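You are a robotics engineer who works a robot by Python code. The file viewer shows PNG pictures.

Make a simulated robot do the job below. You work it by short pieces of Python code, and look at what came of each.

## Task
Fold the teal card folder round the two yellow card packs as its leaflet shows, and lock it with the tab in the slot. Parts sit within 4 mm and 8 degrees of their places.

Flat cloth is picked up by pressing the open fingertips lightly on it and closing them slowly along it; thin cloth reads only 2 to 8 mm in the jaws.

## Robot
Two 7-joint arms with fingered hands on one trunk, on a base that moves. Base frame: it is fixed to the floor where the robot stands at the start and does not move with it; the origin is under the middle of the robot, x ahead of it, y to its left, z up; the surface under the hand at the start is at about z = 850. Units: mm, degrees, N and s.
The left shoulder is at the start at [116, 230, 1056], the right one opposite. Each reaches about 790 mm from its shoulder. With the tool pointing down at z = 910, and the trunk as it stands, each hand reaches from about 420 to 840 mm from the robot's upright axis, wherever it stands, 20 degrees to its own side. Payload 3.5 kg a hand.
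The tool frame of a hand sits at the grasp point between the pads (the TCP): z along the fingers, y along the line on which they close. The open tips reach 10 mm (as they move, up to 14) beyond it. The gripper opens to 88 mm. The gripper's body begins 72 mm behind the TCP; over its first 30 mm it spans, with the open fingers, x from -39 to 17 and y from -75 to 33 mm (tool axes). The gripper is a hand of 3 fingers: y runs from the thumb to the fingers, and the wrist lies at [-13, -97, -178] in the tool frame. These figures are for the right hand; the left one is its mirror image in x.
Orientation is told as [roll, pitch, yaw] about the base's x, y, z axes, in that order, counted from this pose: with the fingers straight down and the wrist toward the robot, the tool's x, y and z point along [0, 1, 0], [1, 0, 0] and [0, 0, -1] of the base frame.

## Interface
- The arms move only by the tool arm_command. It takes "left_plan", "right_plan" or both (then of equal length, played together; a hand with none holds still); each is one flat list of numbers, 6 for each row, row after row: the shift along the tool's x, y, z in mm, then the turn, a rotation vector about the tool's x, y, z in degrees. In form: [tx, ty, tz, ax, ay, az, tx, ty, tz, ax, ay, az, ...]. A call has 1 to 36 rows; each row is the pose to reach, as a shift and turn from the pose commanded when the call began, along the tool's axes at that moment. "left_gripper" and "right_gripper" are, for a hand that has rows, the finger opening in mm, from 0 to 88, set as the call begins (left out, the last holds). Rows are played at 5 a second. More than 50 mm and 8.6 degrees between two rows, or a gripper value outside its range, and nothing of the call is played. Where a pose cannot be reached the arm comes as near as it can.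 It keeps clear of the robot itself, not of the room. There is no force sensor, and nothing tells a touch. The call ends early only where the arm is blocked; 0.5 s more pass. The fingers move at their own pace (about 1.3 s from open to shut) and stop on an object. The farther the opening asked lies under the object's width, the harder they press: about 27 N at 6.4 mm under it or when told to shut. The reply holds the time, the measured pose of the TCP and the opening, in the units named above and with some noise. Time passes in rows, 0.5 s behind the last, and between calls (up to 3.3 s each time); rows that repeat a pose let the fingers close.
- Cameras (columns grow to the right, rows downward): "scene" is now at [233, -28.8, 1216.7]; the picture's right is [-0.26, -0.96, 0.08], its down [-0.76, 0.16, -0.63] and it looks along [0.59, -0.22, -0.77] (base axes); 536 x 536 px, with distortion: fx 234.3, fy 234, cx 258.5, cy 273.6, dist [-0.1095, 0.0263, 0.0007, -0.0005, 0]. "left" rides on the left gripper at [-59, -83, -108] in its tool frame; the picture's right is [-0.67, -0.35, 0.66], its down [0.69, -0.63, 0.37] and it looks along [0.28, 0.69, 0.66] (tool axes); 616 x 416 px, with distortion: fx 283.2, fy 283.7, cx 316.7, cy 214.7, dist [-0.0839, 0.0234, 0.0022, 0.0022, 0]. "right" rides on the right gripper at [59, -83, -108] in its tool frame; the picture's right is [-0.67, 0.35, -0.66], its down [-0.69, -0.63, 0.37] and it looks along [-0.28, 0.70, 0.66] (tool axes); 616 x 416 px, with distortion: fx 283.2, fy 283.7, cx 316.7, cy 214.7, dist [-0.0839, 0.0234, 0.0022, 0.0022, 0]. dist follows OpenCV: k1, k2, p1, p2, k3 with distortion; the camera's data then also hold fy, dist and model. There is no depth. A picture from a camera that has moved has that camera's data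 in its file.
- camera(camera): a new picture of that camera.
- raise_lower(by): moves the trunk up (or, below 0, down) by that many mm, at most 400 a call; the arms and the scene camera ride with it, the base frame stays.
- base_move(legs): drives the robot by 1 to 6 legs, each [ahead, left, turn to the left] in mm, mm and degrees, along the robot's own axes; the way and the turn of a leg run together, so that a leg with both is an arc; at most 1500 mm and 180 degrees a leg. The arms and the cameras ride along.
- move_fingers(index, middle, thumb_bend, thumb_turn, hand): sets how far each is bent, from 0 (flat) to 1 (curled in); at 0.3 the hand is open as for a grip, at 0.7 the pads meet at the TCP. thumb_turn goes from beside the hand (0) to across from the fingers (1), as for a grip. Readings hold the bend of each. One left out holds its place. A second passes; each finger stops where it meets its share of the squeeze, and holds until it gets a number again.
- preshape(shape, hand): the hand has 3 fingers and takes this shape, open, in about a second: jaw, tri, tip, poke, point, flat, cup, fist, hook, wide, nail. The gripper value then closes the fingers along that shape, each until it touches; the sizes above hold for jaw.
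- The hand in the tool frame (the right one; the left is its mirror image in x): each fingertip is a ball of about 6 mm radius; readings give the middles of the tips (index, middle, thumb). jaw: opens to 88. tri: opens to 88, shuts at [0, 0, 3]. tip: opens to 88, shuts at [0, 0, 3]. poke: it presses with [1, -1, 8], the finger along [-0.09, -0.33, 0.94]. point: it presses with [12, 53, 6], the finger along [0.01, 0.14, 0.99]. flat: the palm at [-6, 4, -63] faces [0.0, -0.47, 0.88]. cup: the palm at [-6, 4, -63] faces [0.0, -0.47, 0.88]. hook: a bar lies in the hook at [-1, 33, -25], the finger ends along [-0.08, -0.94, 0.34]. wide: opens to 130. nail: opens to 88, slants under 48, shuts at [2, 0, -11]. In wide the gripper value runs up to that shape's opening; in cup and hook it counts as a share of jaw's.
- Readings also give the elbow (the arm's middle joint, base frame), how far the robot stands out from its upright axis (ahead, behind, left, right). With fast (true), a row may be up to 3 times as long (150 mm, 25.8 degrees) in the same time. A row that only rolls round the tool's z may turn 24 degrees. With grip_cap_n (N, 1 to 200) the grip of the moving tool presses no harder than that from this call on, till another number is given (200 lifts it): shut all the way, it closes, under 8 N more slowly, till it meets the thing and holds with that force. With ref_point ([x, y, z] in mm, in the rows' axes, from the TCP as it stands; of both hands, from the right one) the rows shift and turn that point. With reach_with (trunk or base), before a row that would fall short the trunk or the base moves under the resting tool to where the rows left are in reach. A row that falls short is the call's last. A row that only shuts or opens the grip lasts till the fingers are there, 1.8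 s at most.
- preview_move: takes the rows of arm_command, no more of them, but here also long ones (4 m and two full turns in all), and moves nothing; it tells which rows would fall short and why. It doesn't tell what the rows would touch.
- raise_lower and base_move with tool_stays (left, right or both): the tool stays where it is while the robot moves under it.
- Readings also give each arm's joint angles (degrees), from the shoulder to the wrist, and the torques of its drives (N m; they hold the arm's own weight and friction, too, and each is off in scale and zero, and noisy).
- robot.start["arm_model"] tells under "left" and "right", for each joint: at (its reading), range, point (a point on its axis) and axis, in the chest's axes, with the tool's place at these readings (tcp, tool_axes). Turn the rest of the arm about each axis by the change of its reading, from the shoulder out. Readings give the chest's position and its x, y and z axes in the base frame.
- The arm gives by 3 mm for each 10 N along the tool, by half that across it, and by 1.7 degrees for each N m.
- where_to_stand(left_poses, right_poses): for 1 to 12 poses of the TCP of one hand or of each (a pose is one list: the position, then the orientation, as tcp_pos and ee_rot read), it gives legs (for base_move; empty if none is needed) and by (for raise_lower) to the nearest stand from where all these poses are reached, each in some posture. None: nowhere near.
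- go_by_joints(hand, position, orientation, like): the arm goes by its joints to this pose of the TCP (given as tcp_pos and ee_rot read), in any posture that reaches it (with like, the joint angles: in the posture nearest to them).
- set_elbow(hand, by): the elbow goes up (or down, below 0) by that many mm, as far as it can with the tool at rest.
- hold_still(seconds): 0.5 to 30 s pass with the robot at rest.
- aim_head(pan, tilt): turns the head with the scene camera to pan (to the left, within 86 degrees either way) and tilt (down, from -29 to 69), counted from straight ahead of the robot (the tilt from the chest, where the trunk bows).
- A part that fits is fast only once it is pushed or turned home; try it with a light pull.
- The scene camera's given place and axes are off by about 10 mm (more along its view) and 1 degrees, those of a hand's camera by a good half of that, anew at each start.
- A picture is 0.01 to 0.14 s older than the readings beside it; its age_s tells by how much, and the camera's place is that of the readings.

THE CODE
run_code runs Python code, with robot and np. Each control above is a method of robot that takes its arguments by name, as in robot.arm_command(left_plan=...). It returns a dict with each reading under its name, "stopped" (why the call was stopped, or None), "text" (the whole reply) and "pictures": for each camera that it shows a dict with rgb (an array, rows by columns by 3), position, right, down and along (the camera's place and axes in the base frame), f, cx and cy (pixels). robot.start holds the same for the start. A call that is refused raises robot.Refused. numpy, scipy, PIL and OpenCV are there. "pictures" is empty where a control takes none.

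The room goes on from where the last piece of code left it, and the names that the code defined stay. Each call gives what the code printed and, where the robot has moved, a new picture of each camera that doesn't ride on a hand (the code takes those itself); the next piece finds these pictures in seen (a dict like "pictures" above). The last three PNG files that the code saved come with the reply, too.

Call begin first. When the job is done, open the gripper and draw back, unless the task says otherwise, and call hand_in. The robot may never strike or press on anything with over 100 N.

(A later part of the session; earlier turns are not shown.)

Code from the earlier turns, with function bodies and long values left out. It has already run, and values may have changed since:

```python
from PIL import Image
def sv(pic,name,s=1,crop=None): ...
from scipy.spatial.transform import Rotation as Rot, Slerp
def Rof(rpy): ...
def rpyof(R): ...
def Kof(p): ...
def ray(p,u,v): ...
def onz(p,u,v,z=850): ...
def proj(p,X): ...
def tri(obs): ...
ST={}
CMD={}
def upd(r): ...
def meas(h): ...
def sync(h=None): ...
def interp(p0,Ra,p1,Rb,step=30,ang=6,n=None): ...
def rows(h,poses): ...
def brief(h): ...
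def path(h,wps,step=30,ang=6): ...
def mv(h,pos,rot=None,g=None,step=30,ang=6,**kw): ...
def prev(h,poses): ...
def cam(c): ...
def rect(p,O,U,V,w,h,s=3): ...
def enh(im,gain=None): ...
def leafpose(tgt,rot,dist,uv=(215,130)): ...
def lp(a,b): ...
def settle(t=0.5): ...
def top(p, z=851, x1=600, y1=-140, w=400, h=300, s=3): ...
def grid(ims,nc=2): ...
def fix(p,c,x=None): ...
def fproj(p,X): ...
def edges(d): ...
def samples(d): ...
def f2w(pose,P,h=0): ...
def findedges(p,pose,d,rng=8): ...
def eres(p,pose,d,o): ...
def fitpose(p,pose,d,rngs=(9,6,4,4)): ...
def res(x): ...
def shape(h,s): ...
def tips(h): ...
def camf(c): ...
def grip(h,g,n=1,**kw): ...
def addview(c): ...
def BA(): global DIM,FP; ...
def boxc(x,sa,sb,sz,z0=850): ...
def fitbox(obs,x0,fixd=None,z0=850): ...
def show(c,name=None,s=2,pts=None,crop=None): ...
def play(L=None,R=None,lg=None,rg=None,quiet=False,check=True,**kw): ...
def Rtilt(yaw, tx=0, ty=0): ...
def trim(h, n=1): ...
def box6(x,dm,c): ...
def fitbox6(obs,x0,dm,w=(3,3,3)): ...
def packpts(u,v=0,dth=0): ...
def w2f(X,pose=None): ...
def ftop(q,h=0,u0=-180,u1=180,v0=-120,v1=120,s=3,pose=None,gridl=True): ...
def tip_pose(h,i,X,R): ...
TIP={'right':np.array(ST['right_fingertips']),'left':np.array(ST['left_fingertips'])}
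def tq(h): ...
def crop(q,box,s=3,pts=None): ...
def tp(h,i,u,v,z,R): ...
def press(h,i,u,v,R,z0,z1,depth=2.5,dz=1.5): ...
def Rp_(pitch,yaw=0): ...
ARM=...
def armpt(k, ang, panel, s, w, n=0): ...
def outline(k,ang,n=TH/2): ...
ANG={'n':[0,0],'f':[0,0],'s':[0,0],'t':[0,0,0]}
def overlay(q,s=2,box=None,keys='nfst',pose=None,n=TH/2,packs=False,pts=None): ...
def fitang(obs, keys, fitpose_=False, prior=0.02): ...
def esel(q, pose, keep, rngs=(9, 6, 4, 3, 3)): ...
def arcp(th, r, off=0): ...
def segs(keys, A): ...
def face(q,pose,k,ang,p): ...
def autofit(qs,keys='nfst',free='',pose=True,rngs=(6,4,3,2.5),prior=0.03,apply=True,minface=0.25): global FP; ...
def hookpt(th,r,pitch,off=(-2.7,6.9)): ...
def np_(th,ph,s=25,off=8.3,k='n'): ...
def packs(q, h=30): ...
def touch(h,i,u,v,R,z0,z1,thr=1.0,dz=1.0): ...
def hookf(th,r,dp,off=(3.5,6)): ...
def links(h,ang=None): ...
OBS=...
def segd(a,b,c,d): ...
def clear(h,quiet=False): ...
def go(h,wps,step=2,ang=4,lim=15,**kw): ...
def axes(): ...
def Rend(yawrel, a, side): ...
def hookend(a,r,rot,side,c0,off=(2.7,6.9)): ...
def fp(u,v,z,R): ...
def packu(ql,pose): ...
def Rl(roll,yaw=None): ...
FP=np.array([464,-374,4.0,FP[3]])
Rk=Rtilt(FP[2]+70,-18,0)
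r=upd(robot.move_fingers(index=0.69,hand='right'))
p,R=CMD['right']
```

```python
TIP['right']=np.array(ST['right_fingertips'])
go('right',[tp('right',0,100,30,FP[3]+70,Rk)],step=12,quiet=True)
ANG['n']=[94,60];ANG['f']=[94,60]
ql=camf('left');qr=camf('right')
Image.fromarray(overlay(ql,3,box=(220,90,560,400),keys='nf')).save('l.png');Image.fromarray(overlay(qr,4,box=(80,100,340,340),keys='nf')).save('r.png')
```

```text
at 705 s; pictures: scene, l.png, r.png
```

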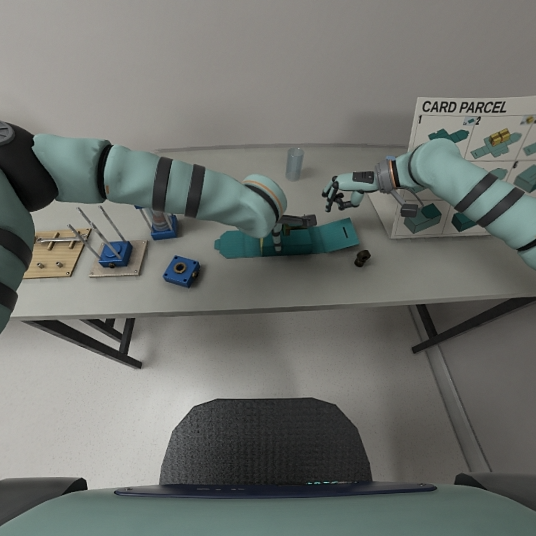

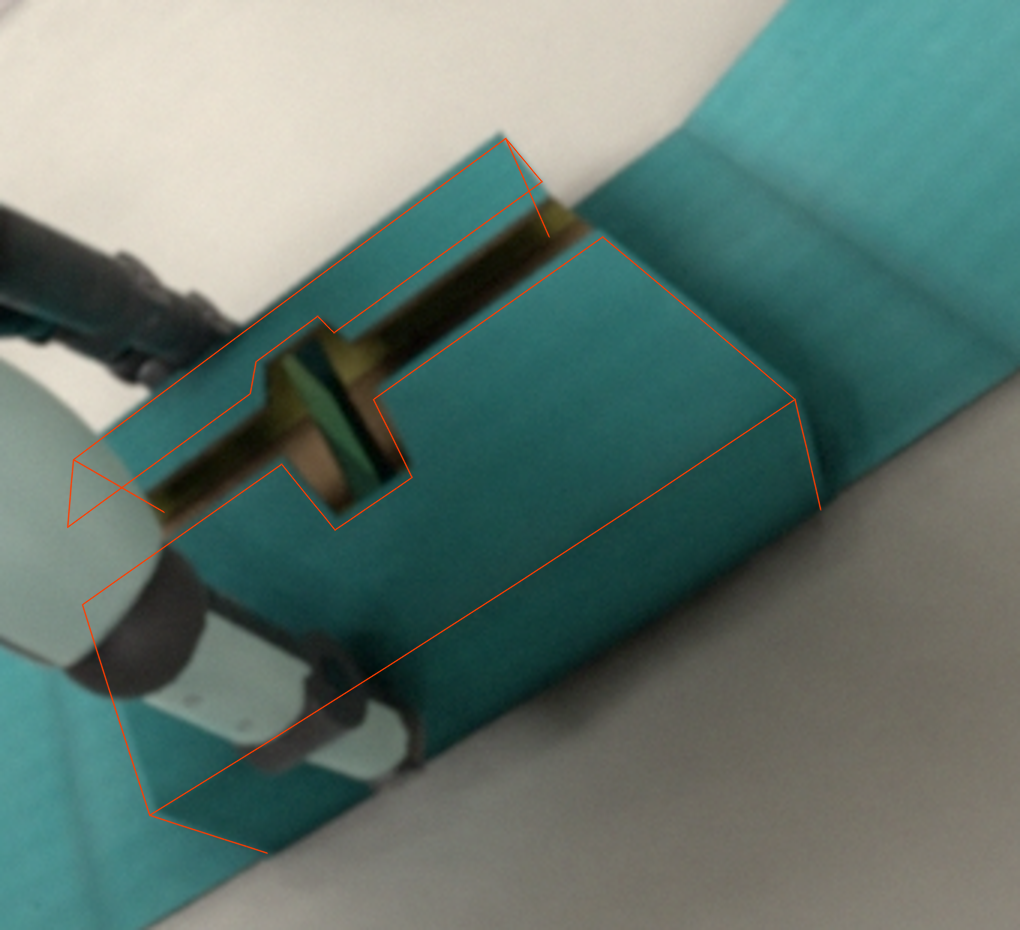

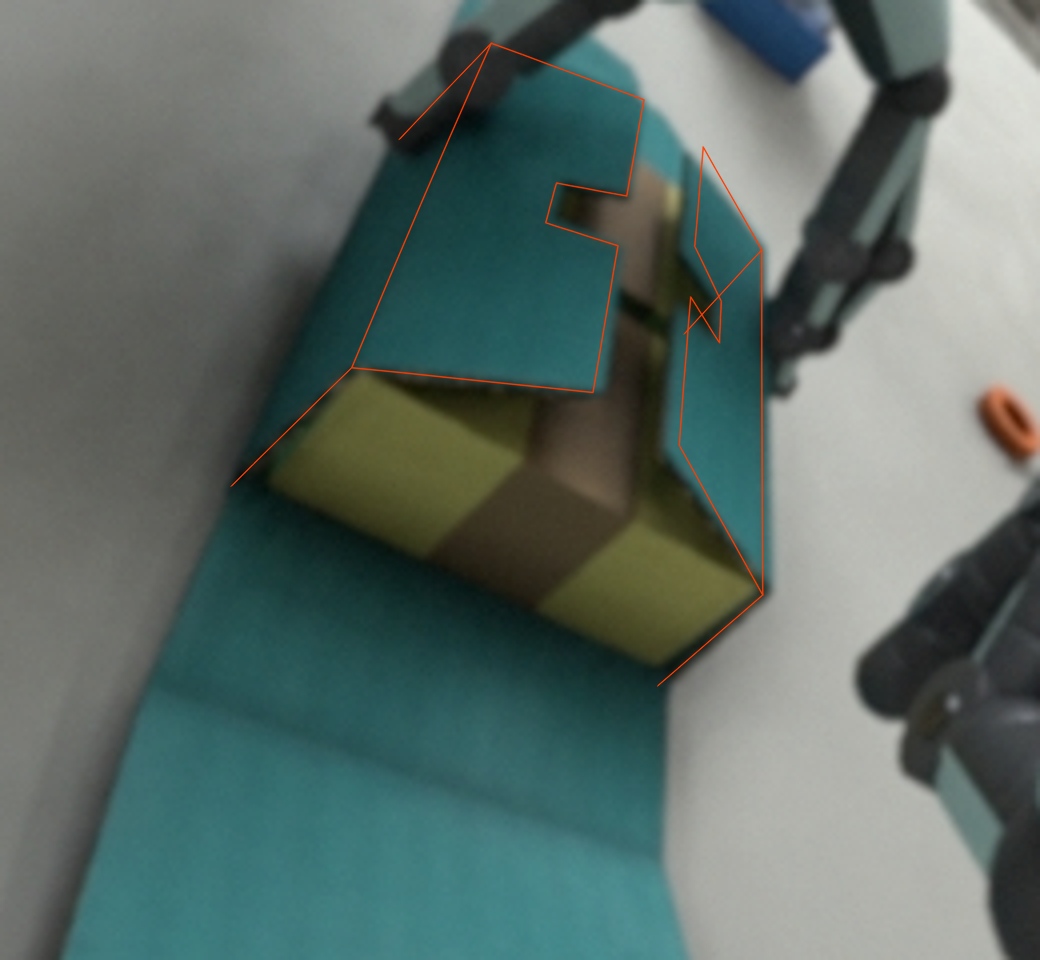

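```python
R=Rl(-12)
play(L=[CMD['left']]*4,lg=104,quiet=True,grip_cap_n=30)
print(ST['left_finger_gap'],w2f(tips('left')).round(1).tolist())
play(L=[CMD['left']]*4,lg=126,quiet=True)
print(ST['left_finger_gap'],w2f(tips('left')).round(1).tolist())
Rl4=Rl(-20)
go('left',[fp(-25,0,893,R),fp(-37,0,898,Rl4)],step=5,ang=3)
trim('left')
print(ST['left_finger_gap'],w2f(tips('left')).round(1).tolist())
ANG['n']=[68,61];ANG['f']=[70,66]
ql=camf('left');qr=camf('right')
autofit([ql,qr],keys='st',free='s')
Image.fromarray(overlay(ql,1.5)).save('l.png');Image.fromarray(overlay(qr,1.5)).save('r.png');clear('left')
```

```text
104.9 [[-17.2, 58.8, 32.5], [-30.5, 59.3, 28.5], [-20.3, -57.3, 31.0]]
126.5 [[-19.8, 69.0, 40.8], [-32.5, 70.4, 35.8], [-20.8, -67.5, 39.5]]
left: pos [ 460.7 -338.7  899. ] rot [-20.5  -0.1   2.8] err [0.47 0.2  1.  ] ang 0.5 gap 126.5
trim left: pos [ 459.3 -339.   895.6] rot [-19.9   0.    2.9] err [-0.93 -0.1  -2.4 ] ang 0.1 gap 126.5
126.5 [[-36.4, 66.6, 57.0], [-48.2, 68.2, 50.3], [-39.8, -69.9, 55.5]]
{'s': array([ 1.2, 19.6])} [ 462.41 -374.64    3.62  850.91] rms 0.33 {'s0': 21, 's1': 52, 't0': 5, 't1': 11, 't2': 4}
left elbow [ 304.   -2. 1153.] clear [(103, 'fore0', 'rod2'), (115, 'fore', 'rod2'), (120, 'fore0', 'rod1')]
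at 711 s; pictures: scene, l.png, r.png
```

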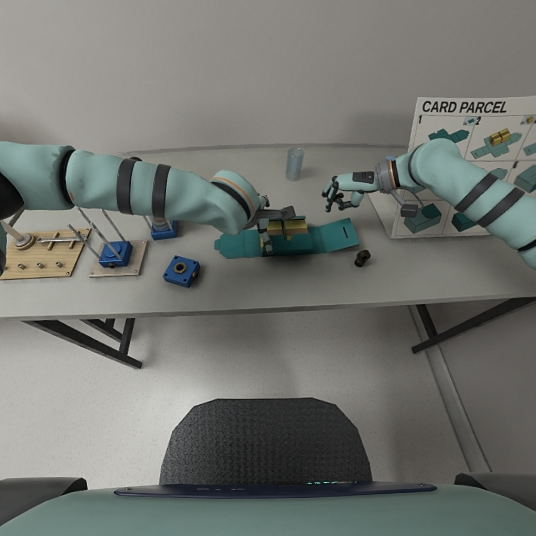

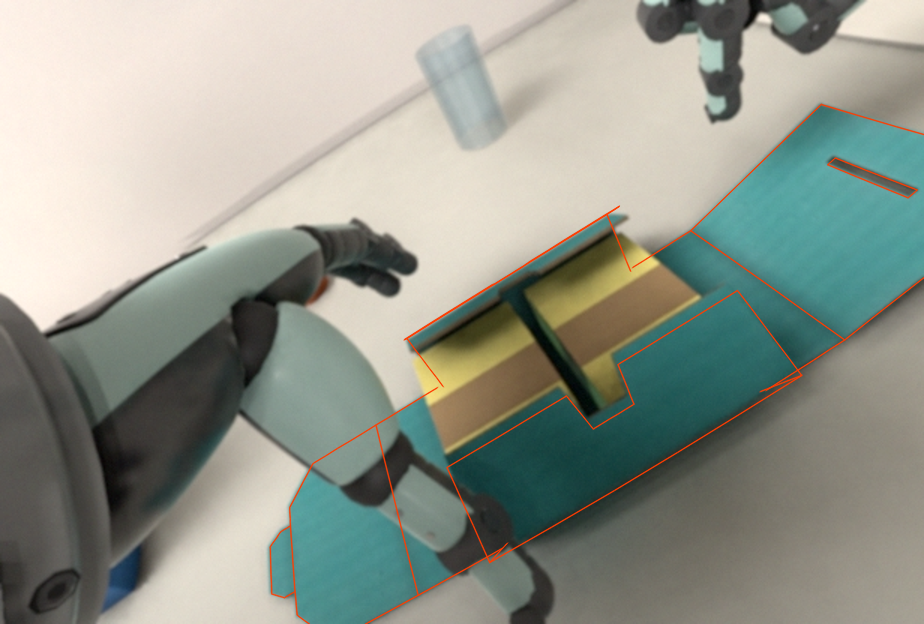

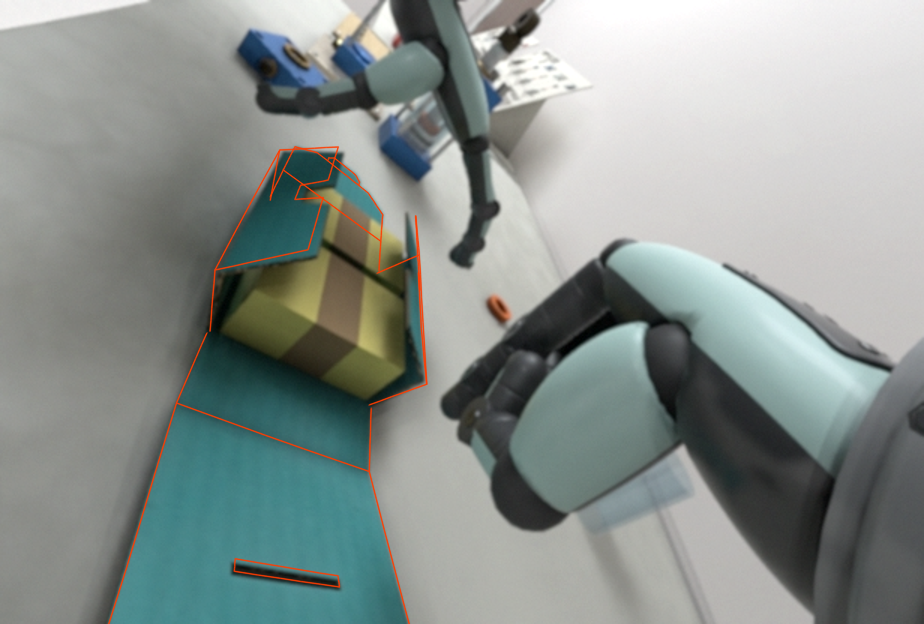

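```python
ANG['n']=[69,62];ANG['f']=[73,68]
Rl4=Rl(-20)
for g,z,u in [(104,901,-37),(84,905,-38),(66,906,-39),(52,906,-39.5),(40,906,-39.5)]:
    P=path('left',[fp(u,0,z,Rl4)],3,4);P=P+[P[-1]]*2
    play(L=P,lg=g,quiet=True)
    print(g,ST['left_finger_gap'],w2f(tips('left')).round(1).tolist(),ST['left_bend'],tq('left'))
ANG['n']=[90,62];ANG['f']=[90,68]
ql=camf('left');qr=camf('right')
autofit([ql,qr],keys='st',free='s')
Image.fromarray(overlay(ql,1.5)).save('l.png');Image.fromarray(overlay(qr,1.5)).save('r.png');clear('left')
```

```text
104 106.4 [[-33.1, 53.5, 50.4], [-46.3, 54.7, 45.4], [-37.1, -52.5, 49.6]] [0.29, 0.27, 0.05, 1.0] [ 9.46  3.89  6.2  -0.18]
84 80.3 [[-32.2, 45.8, 51.4], [-45.6, 46.5, 45.6], [-37.4, -48.5, 51.5]] [0.33, 0.32, 0.34, 0.98] [ 9.23  4.31  6.34 -0.15]
66 64.1 [[-33.5, 34.4, 51.7], [-46.9, 38.1, 47.7], [-37.8, -34.6, 51.4]] [0.43, 0.4, 0.41, 0.99] [ 9.24  3.98  6.32 -0.33]
52 40.1 [[-35.4, 24.5, 51.8], [-48.5, 27.8, 47.6], [-40.1, -24.6, 51.6]] [0.53, 0.49, 0.54, 1.0] [ 9.45  4.15  6.01 -0.17]
40 35.1 [[-35.5, 22.4, 52.0], [-49.0, 24.9, 47.4], [-40.4, -21.2, 51.4]] [0.55, 0.53, 0.55, 1.0] [ 9.37  4.15  5.98 -0.23]
{'s': array([ 1.5, 19.9])} [ 462.47 -376.05    3.58  850.91] rms 0.62 {'s0': 23, 's1': 50, 't0': 16, 't1': 16, 't2': 2}
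left elbow [ 303.    0. 1159.] clear [(109, 'fore0', 'rod2'), (121, 'fore', 'rod2'), (124, 'fore0', 'rod1')]
at 718 s; pictures: scene, l.png, r.png
```

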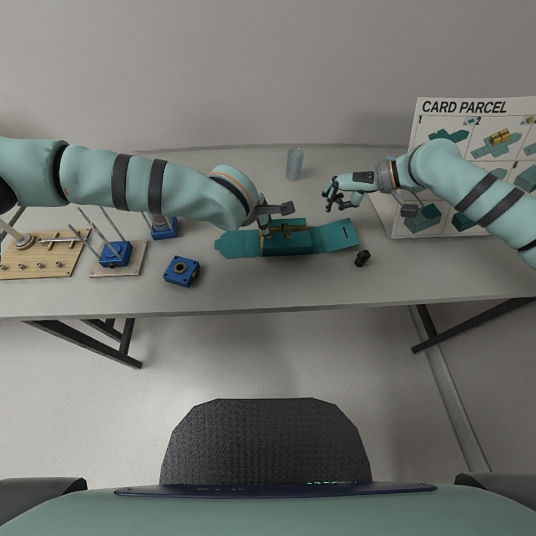

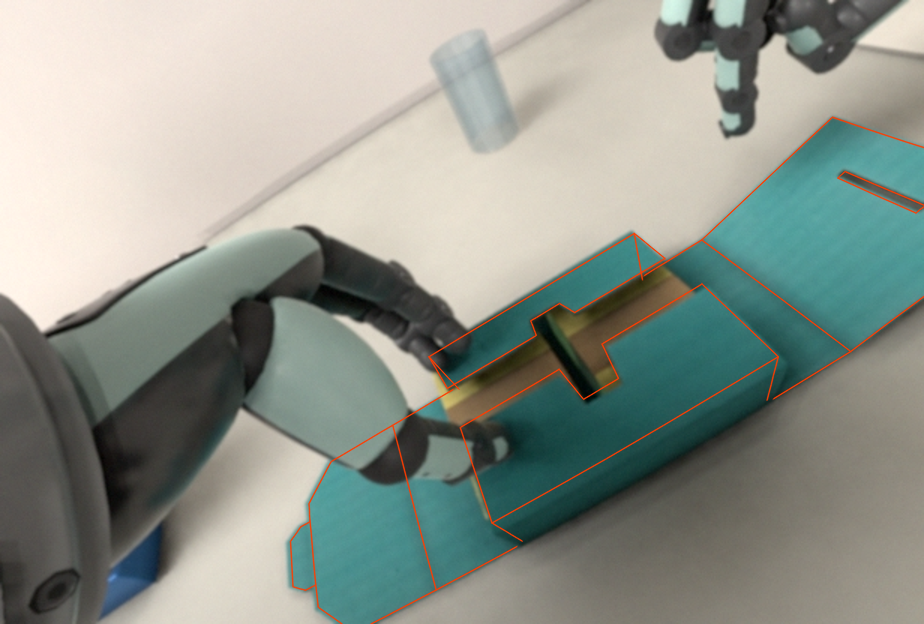

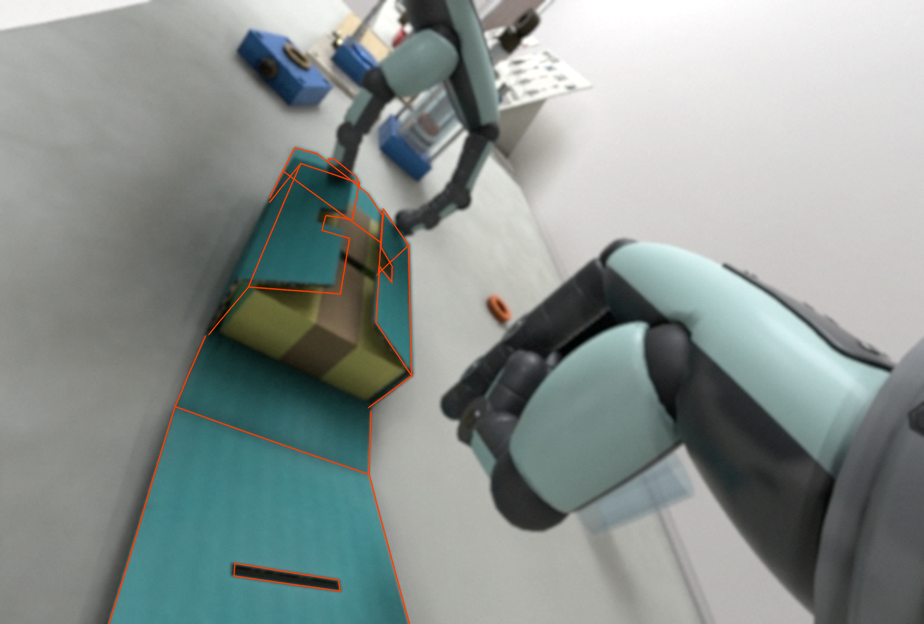

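```python
for z in (903,900,897,895):
    P=path('left',[fp(-39,0,z,Rl4)],1.5,4)
    play(L=P,quiet=True)
    print(z,ST['left_finger_gap'],w2f(tips('left')).round(1).tolist(),ST['left_bend'],tq('left'))
ANG['n']=[88,88];ANG['f']=[92,86]
ql=camf('left');qr=camf('right')
autofit([ql,qr],keys='st',free='s')
Image.fromarray(overlay(ql,3,box=(220,90,560,400),keys='nf')).save('l.png');Image.fromarray(overlay(qr,4,box=(80,80,340,320),keys='nf')).save('r.png')
```

```text
903 38.1 [[-33.1, 24.7, 51.3], [-46.2, 25.5, 47.1], [-38.2, -25.0, 51.2]] [0.53, 0.52, 0.52, 1.0] [8.82 3.38 5.68 0.02]
900 38.2 [[-32.7, 24.2, 47.8], [-46.2, 23.6, 43.6], [-37.8, -25.6, 47.7]] [0.53, 0.52, 0.52, 1.0] [ 8.67  3.02  5.58 -0.42]
897 38.0 [[-32.0, 23.3, 45.4], [-45.5, 22.7, 41.2], [-35.9, -27.0, 44.7]] [0.53, 0.53, 0.52, 1.0] [7.99 4.26 4.82 0.22]
895 37.9 [[-32.1, 23.4, 45.2], [-44.4, 23.0, 39.8], [-36.0, -26.9, 44.3]] [0.53, 0.53, 0.52, 1.0] [7.27 3.44 3.73 0.29]
{'s': array([ 0.6, 20.1])} [ 462.16 -376.6     3.6   850.91] rms 0.23 {'s0': 24, 's1': 50, 't0': 15, 't1': 22, 't2': 2}
at 721 s; pictures: scene, l.png, r.png
```

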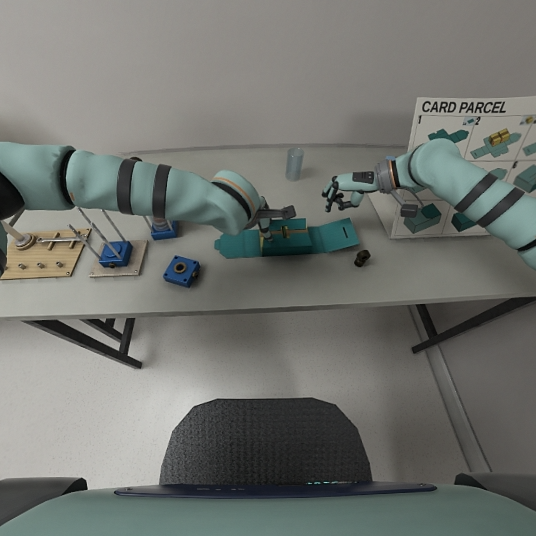

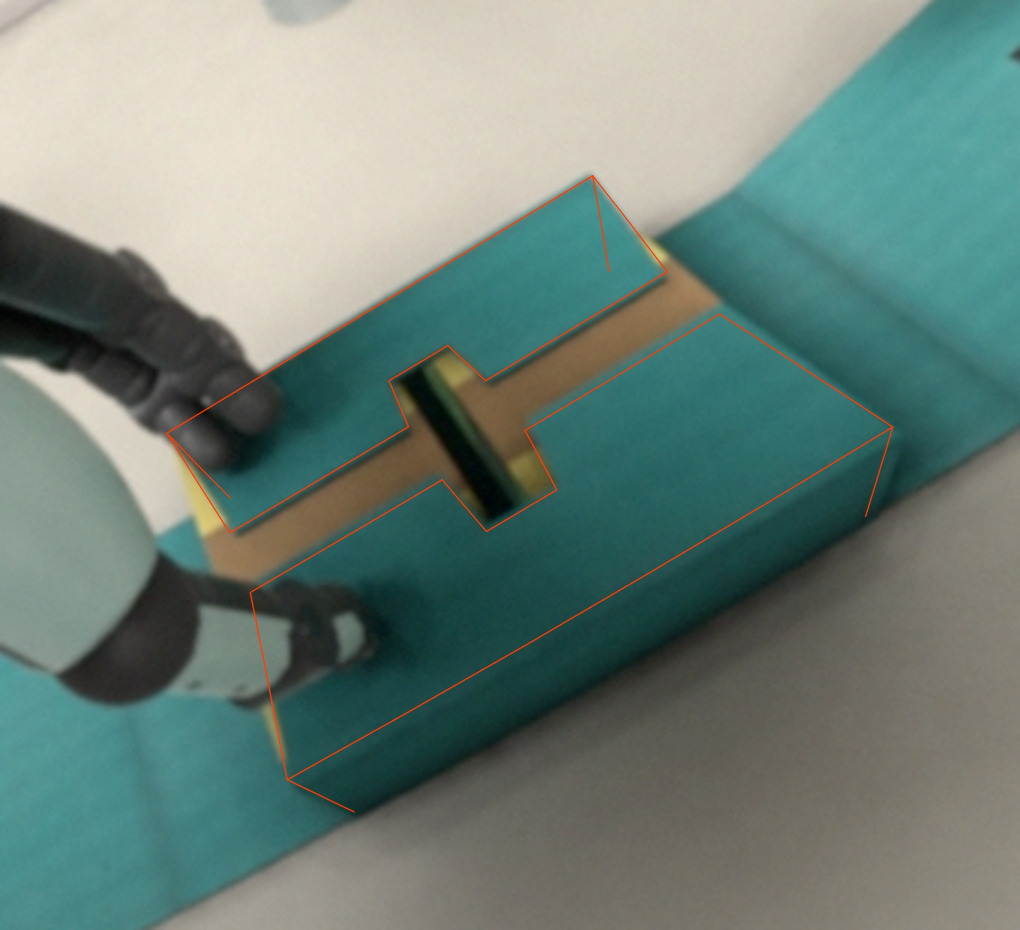

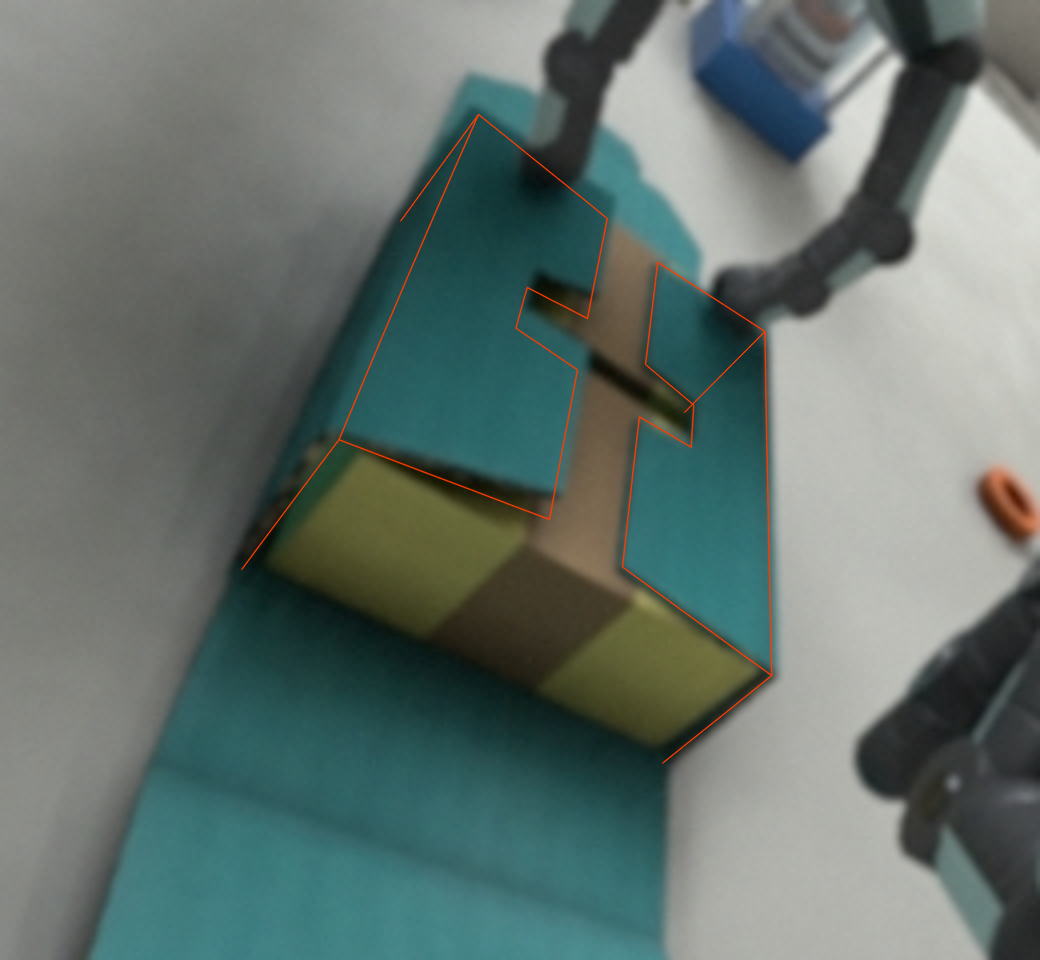

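```python
p,R=CMD['left'];U,V=axes()
c=p+R@np.array(ST['left_fingertips'][1])
Q=Rot.from_rotvec(U*np.radians(4.5)).as_matrix()
print((Q@R)[:,1])
go('left',[(c+Q@(p-c)+[0.8,0,0],Q@R)],step=1,ang=1)
print(ST['left_finger_gap'],w2f(tips('left')).round(1).tolist(),ST['left_bend'],tq('left'))
ql=camf('left');qr=camf('right')
Image.fromarray(overlay(ql,3,box=(220,90,560,400),keys='nf')).save('l.png');Image.fromarray(overlay(qr,4,box=(80,80,340,320),keys='nf')).save('r.png')
```

```text
[0.99 0.06 0.08]
left: pos [ 459.1 -336.9  895.1] rot [-19.9  -4.1   3.8] err [-1.3   0.26  2.06] ang 0.5 gap 37.8
37.8 [[-33.9, 24.6, 44.9], [-47.5, 24.8, 39.8], [-37.8, -24.3, 41.0]] [0.53, 0.53, 0.52, 1.0] [6.6  1.91 2.96 0.92]
at 723 s; pictures: scene, l.png, r.png
```

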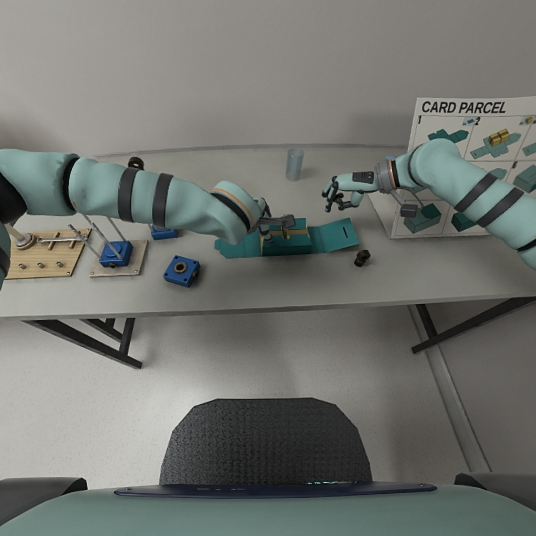

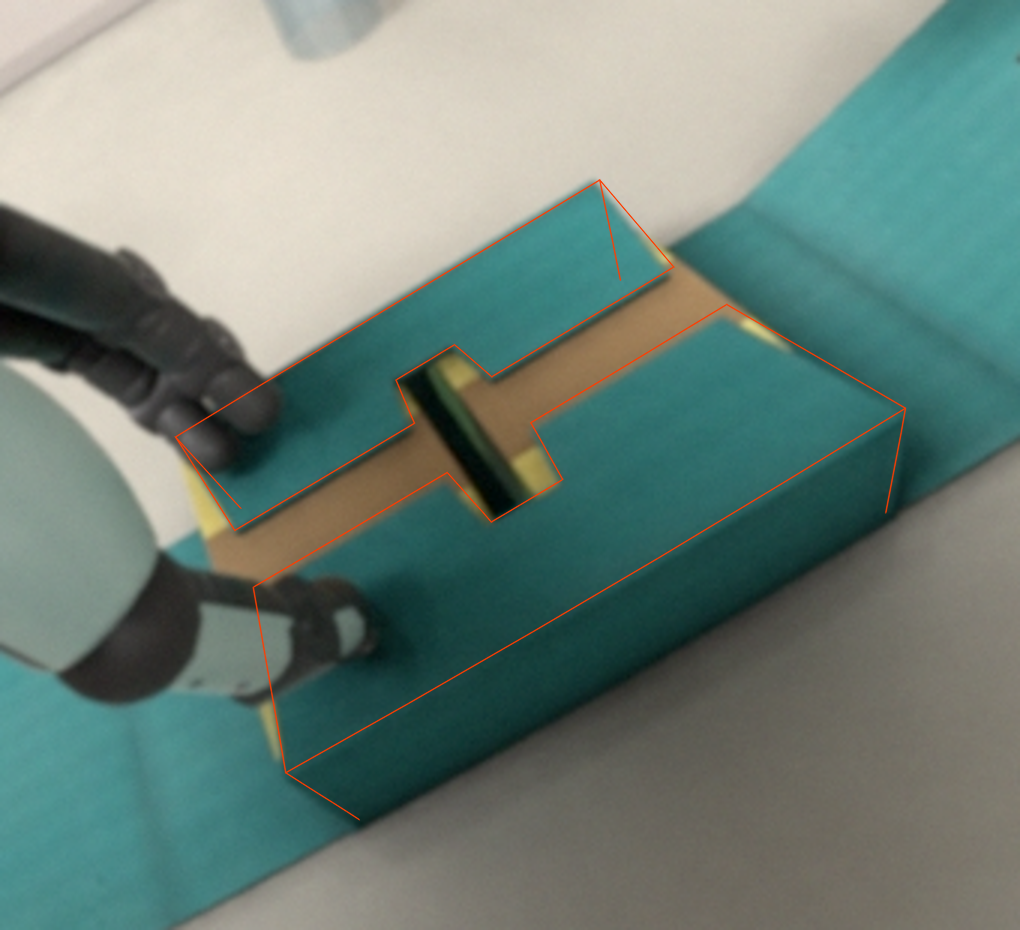

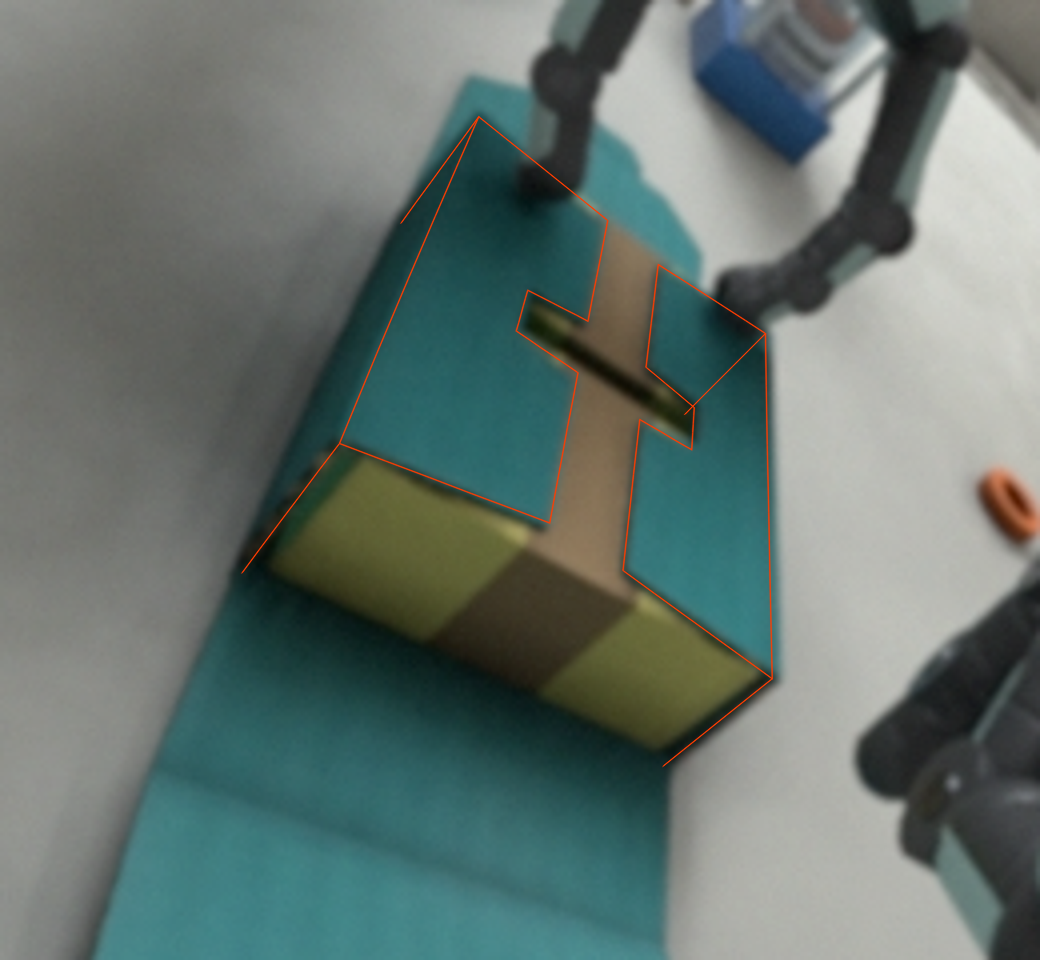

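```python
ANG['n']=[86,93];ANG['f']=[92,86]
def pe(k,th,ph,s,off=6.8):
    P=armpt(k,[th,ph,0][:len(ARM[k]['L'])],1,s,0,-off);return P[0],P[2]+FP[3]
def Rr_(yaw,roll): return Rof([roll,0,FP[2]+yaw])
def prev(h,wps,step=20,ang=6):
    P=path(h,wps,step,ang);p,R=CMD[h];rows=[]
    for q,Q in P: rows+=list(R.T@(q-p))+list(np.degrees(Rot.from_matrix(R.T@Q).as_rotvec()))
    print(len(P),robot.preview_move(**{h+'_plan':[float(x) for x in rows]})['text'][:600])
TIP['right']=np.array(ST['right_fingertips'])
W=[tp('right',0,150,10,FP[3]+85,Rr_(10,33)),tp('right',0,184,10,FP[3]+40,Rr_(5,33)),tp('right',0,184,10,FP[3]+12,Rr_(5,33))]
W2=[tp('right',0,pe('s',*a)[0],5,pe('s',*a)[1],Rr_(y,r)) for a,y,r in [((26,39,64),8,33),((60,39,60),15,33),((92,39,52),30,32),((92,88,30),35,30)]]
prev('right',W+W2,step=30,ang=8)
print(OBS)
```

```text
21 every row is in reach
right fingertips at the last pose, as now bent (base frame): [[469.0, -401.0, 891.0], [484.0, -427.0, 922.0], [475.0, -416.0, 924.0]]
{'rod1': ([391.5, 33, 850], [391.5, 33, 985], 4), 'rod2': ([394, -13, 850], [394, -13, 982], 4), 'rod3': ([443.6, -11, 850], [443.6, -11, 982], 4), 'rod4': ([438.7, 36, 850], [438.7, 36, 984], 4), 'cyl': ([510, -86, 850], [510, -86, 950], 45), 'eye': ([513, -89, 950], [513, -89, 1024], 16), 'glass': ([708, -420, 850], [708, -420, 915], 22), 'leaf': ([462, -648, 852], [616, -639, 1104], 4), 'leaf2': ([466, -720, 852], [620, -710, 1104], 4), 'leaf3': ([471, -790, 852], [625, -780, 1104], 4)}
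at 723 s; pictures: scene
```

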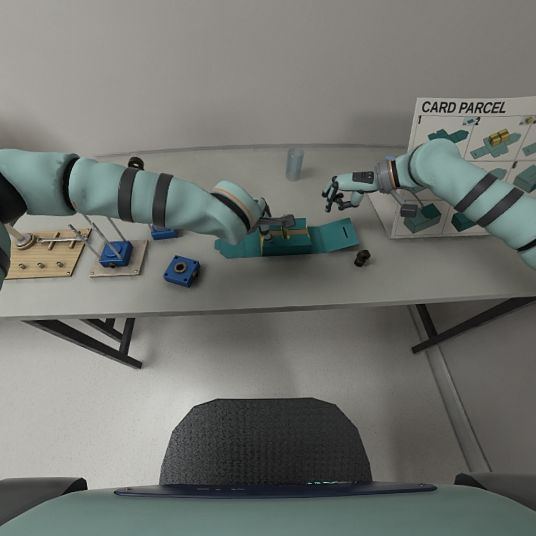

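```python
go('right',[tp('right',0,110,10,FP[3]+85,Rr_(10,33))],step=10,ang=5,lim=20)
clear('right')
go('right',[tp('right',0,160,5,FP[3]+65,Rr_(5,33))],step=10,ang=5,lim=15)
clear('right');print(ST['right_joint angles'],w2f(tips('left')).round(1).tolist())
qr=show('right',s=1.5);qs=show('scene',s=3,crop=(200,100,480,300))
```

```text
right: pos [ 477.7 -488.9  935.8] rot [32.9 -0.3 13.6] err [-0.67 -0.38 -0.14] ang 0.3 gap 0.0
right elbow [ 194. -804. 1128.] clear [(81, 'hand', 'leaf'), (84, 'wrist', 'leaf'), (117, 'fore', 'leaf')]
right: pos [ 476.9 -536.2  918.3] rot [32.7 -0.2  8.8] err [0.61 2.46 2.36] ang 0.4 gap 0.0
right elbow [ 168. -821. 1127.] clear [(42, 'hand', 'leaf'), (68, 'wrist', 'leaf'), (98, 'wrist', 'leaf2')]
[72.2, 82.8, -69.6, 107.4, 102.8, -33.3, 49.9] [[-33.6, 24.6, 44.9], [-47.2, 24.8, 39.8], [-37.5, -24.3, 41.0]]
at 728 s; pictures: scene, r.png, s.png
```

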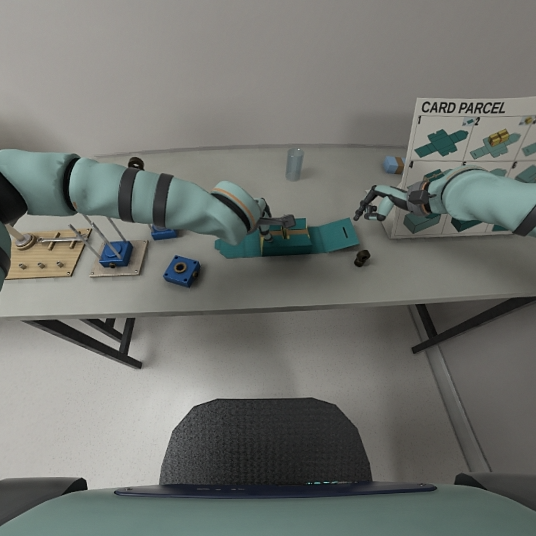

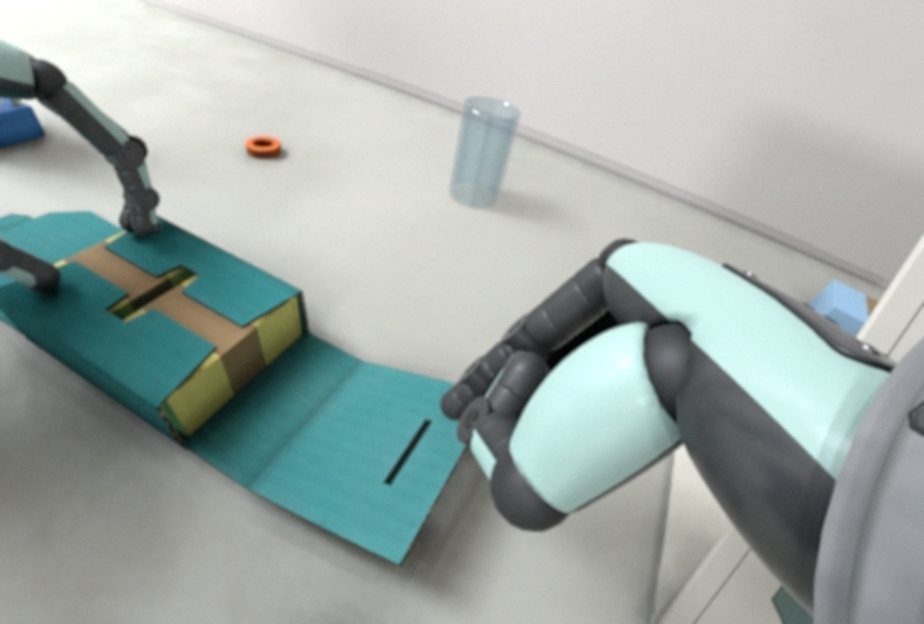

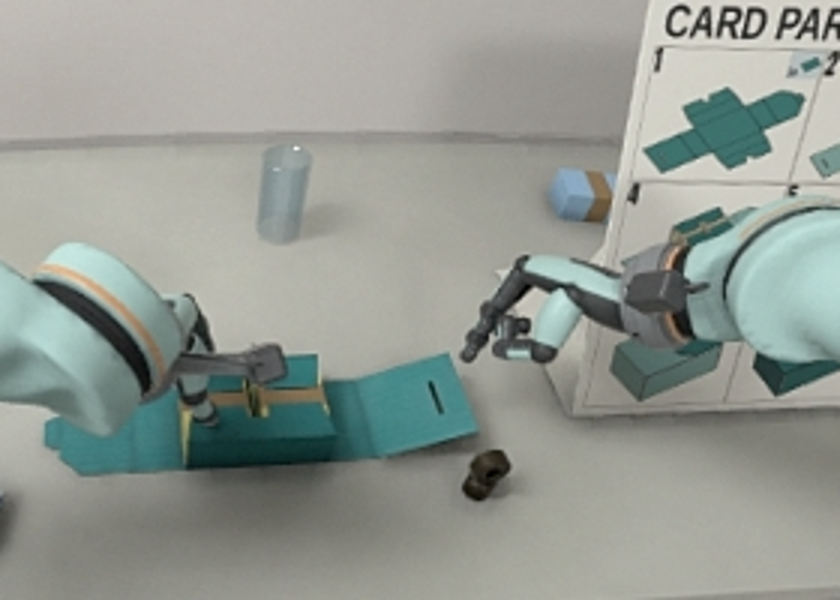

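```python
R0=Rr_(3,25)
go('right',[tp('right',0,172,-8,FP[3]+52,R0)],step=8,ang=4,lim=15,quiet=True)
trim('right')
go('right',[tp('right',0,180,-8,FP[3]+36,R0),tp('right',0,180,-8,FP[3]+14,R0)],step=6,ang=4,lim=12,quiet=True)
clear('right');print(w2f(tips('right')).round(1).tolist())
go('right',[tp('right',0,160,-8,FP[3]+13,R0),tp('right',0,151,-8,FP[3]+22,R0)],step=4,lim=12,quiet=True)
print(w2f(tips('right')).round(1).tolist(),ST['right_bend'])
ql=show('left',s=1.5);qr=show('right',s=1.5)
```

```text
right elbow [ 161. -824. 1135.] clear [(13, 'hand', 'leaf'), (70, 'hand', 'leaf2'), (82, 'wrist', 'leaf')]
Traceback (most recent call last):
  File "code129", line 2, in <module>
    go('right',[tp('right',0,172,-8,FP[3]+52,R0)],step=8,ang=4,lim=15,quiet=True)
    ~~^^^^^^^^^^^^^^^^^^^^^^^^^^^^^^^^^^^^^^^^^^^^^^^^^^^^^^^^^^^^^^^^^^^^^^^^^^^
  File "code78", line 15, in go
    if clear(h,True)<lim: raise RuntimeError('clearance')
                          ^^^^^^^^^^^^^^^^^^^^^^^^^^^^^^^
RuntimeError: clearance
at 729 s; pictures: scene
```

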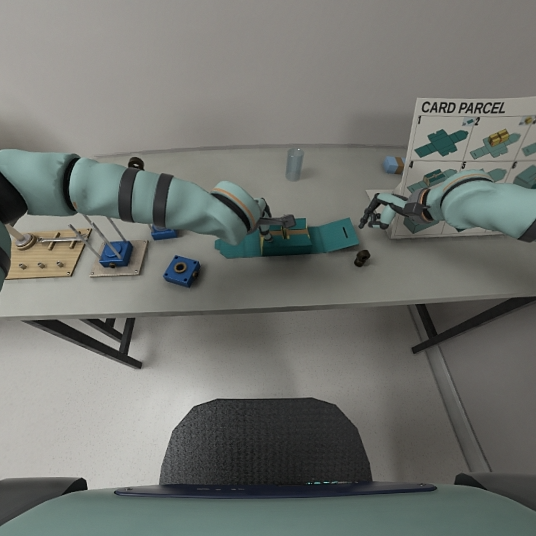

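```python
print(brief('right'),w2f(tips('right')).round(1).tolist())
print(np.round(links('right')))
p,R=meas('right');print(p+R@[0,-10,-80])
qr=show('right',s=1.5);ql=show('left',s=1.5);qs=show('scene',s=3,crop=(260,90,536,290))
```

```text
right: pos [ 465.7 -551.5  904.4] rot [25.  -0.2  6.6] err [ 1.73 -0.1   1.11] ang 25.9 gap 0.0 [[172.2, -6.6, 54.3], [211.0, -5.5, 73.2], [197.3, -8.5, 79.2]]
[[  -6. -497. 1102.]
 [  16. -560. 1112.]
 [  52. -642. 1121.]
 [ 161. -824. 1135.]
 [ 244. -781. 1112.]
 [ 376. -647. 1063.]
 [ 407. -625. 1023.]
 [ 463. -550.  907.]]
[ 466.66 -613.93  955.41]
at 729 s; pictures: r.png, l.png, s.png
```

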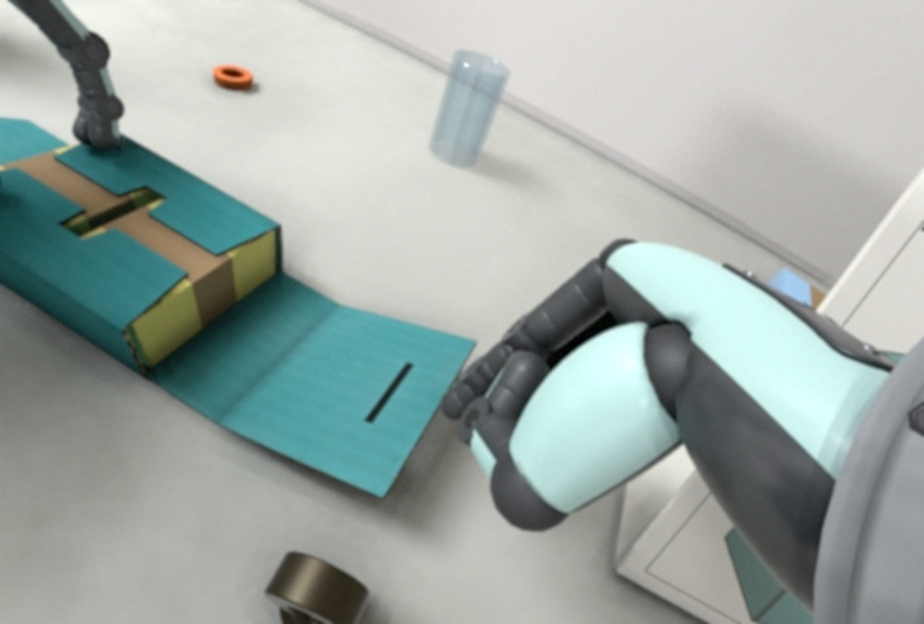

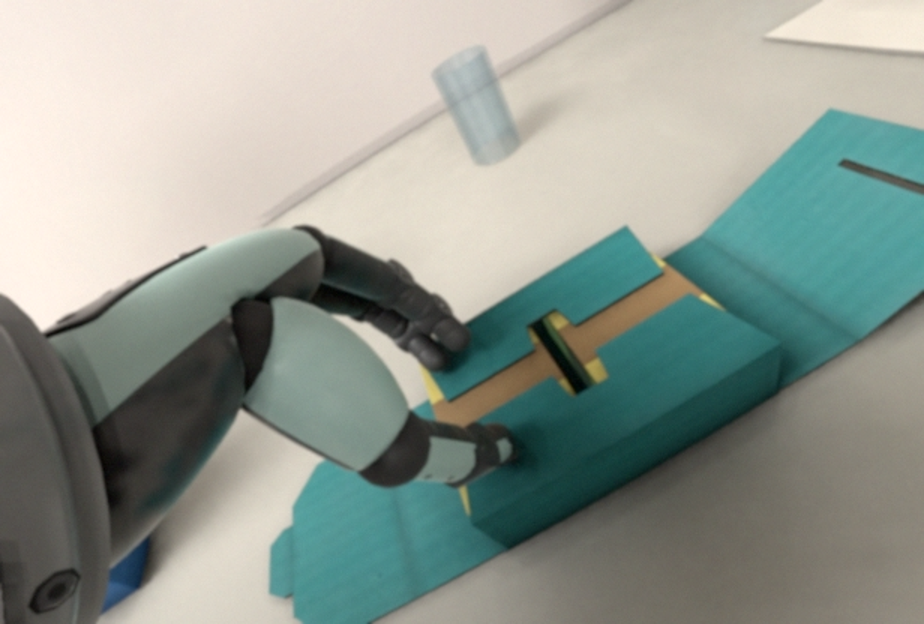

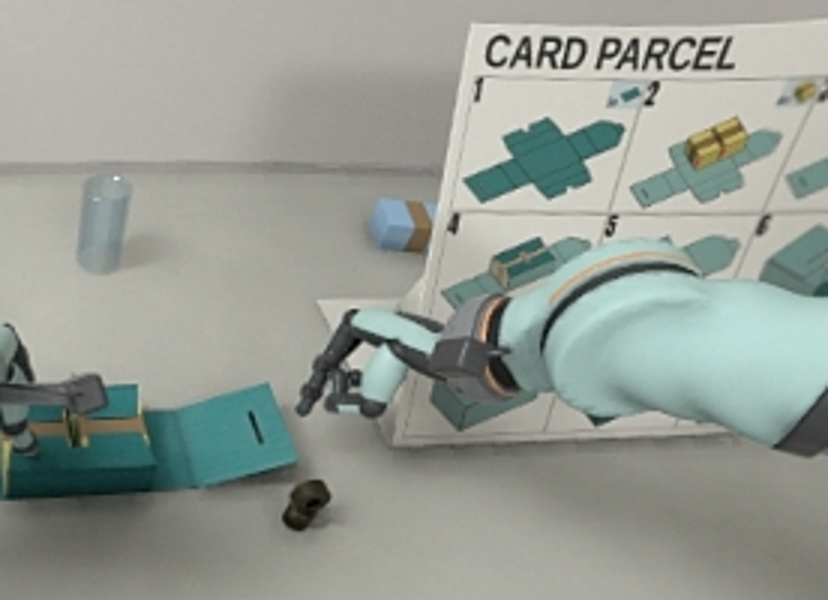

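```python
R0=np.array([[0,1,0],[1,0,0],[0,0,-1]],float).T
print(brief('right'));clear('right')
Ra=Rr_(3,25)
trim('right')
go('right',[tp('right',0,180,-8,FP[3]+36,Ra)],step=6,ang=4,lim=12,quiet=True)
clear('right')
go('right',[tp('right',0,180,-8,FP[3]+14,Ra)],step=6,ang=4,lim=10,quiet=True)
clear('right');print(w2f(tips('right')).round(1).tolist())
go('right',[tp('right',0,160,-8,FP[3]+13,Ra),tp('right',0,151,-8,FP[3]+22,Ra)],step=4,lim=12,quiet=True)
print(w2f(tips('right')).round(1).tolist(),ST['right_bend'])
ql=show('left',s=1.5);qr=show('right',s=1.5)
```

```text
right: pos [ 465.7 -551.5  904.4] rot [25.  -0.2  6.6] err [ 1.73 -0.1   1.11] ang 0.2 gap 0.0
right elbow [ 161. -824. 1135.] clear [(43, 'hand', 'leaf'), (82, 'wrist', 'leaf'), (102, 'hand', 'leaf2')]
trim right: pos [ 462.8 -550.7  902.4] rot [25.  -0.2  6.6] err [-1.17  0.7  -0.89] ang 0.2 gap 0.0
right elbow [ 160. -825. 1128.] clear [(34, 'hand', 'leaf'), (72, 'wrist', 'leaf'), (94, 'hand', 'leaf2')]
right elbow [ 160. -825. 1128.] clear [(34, 'hand', 'leaf'), (72, 'wrist', 'leaf'), (94, 'hand', 'leaf2')]
right elbow [ 163. -824. 1121.] clear [(24, 'hand', 'leaf'), (62, 'wrist', 'leaf'), (86, 'hand', 'leaf2')]
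right elbow [ 163. -824. 1121.] clear [(24, 'hand', 'leaf'), (62, 'wrist', 'leaf'), (86, 'hand', 'leaf2')]
[[180.8, -8.8, 11.5], [207.9, -11.5, 45.1], [192.7, -12.8, 44.7]]
[[148.7, -8.6, 18.4], [176.0, -11.2, 53.5], [160.9, -12.5, 53.1]] [0.7, 0.93, 1.0, 1.0]
at 735 s; pictures: scene, l.png, r.png
```

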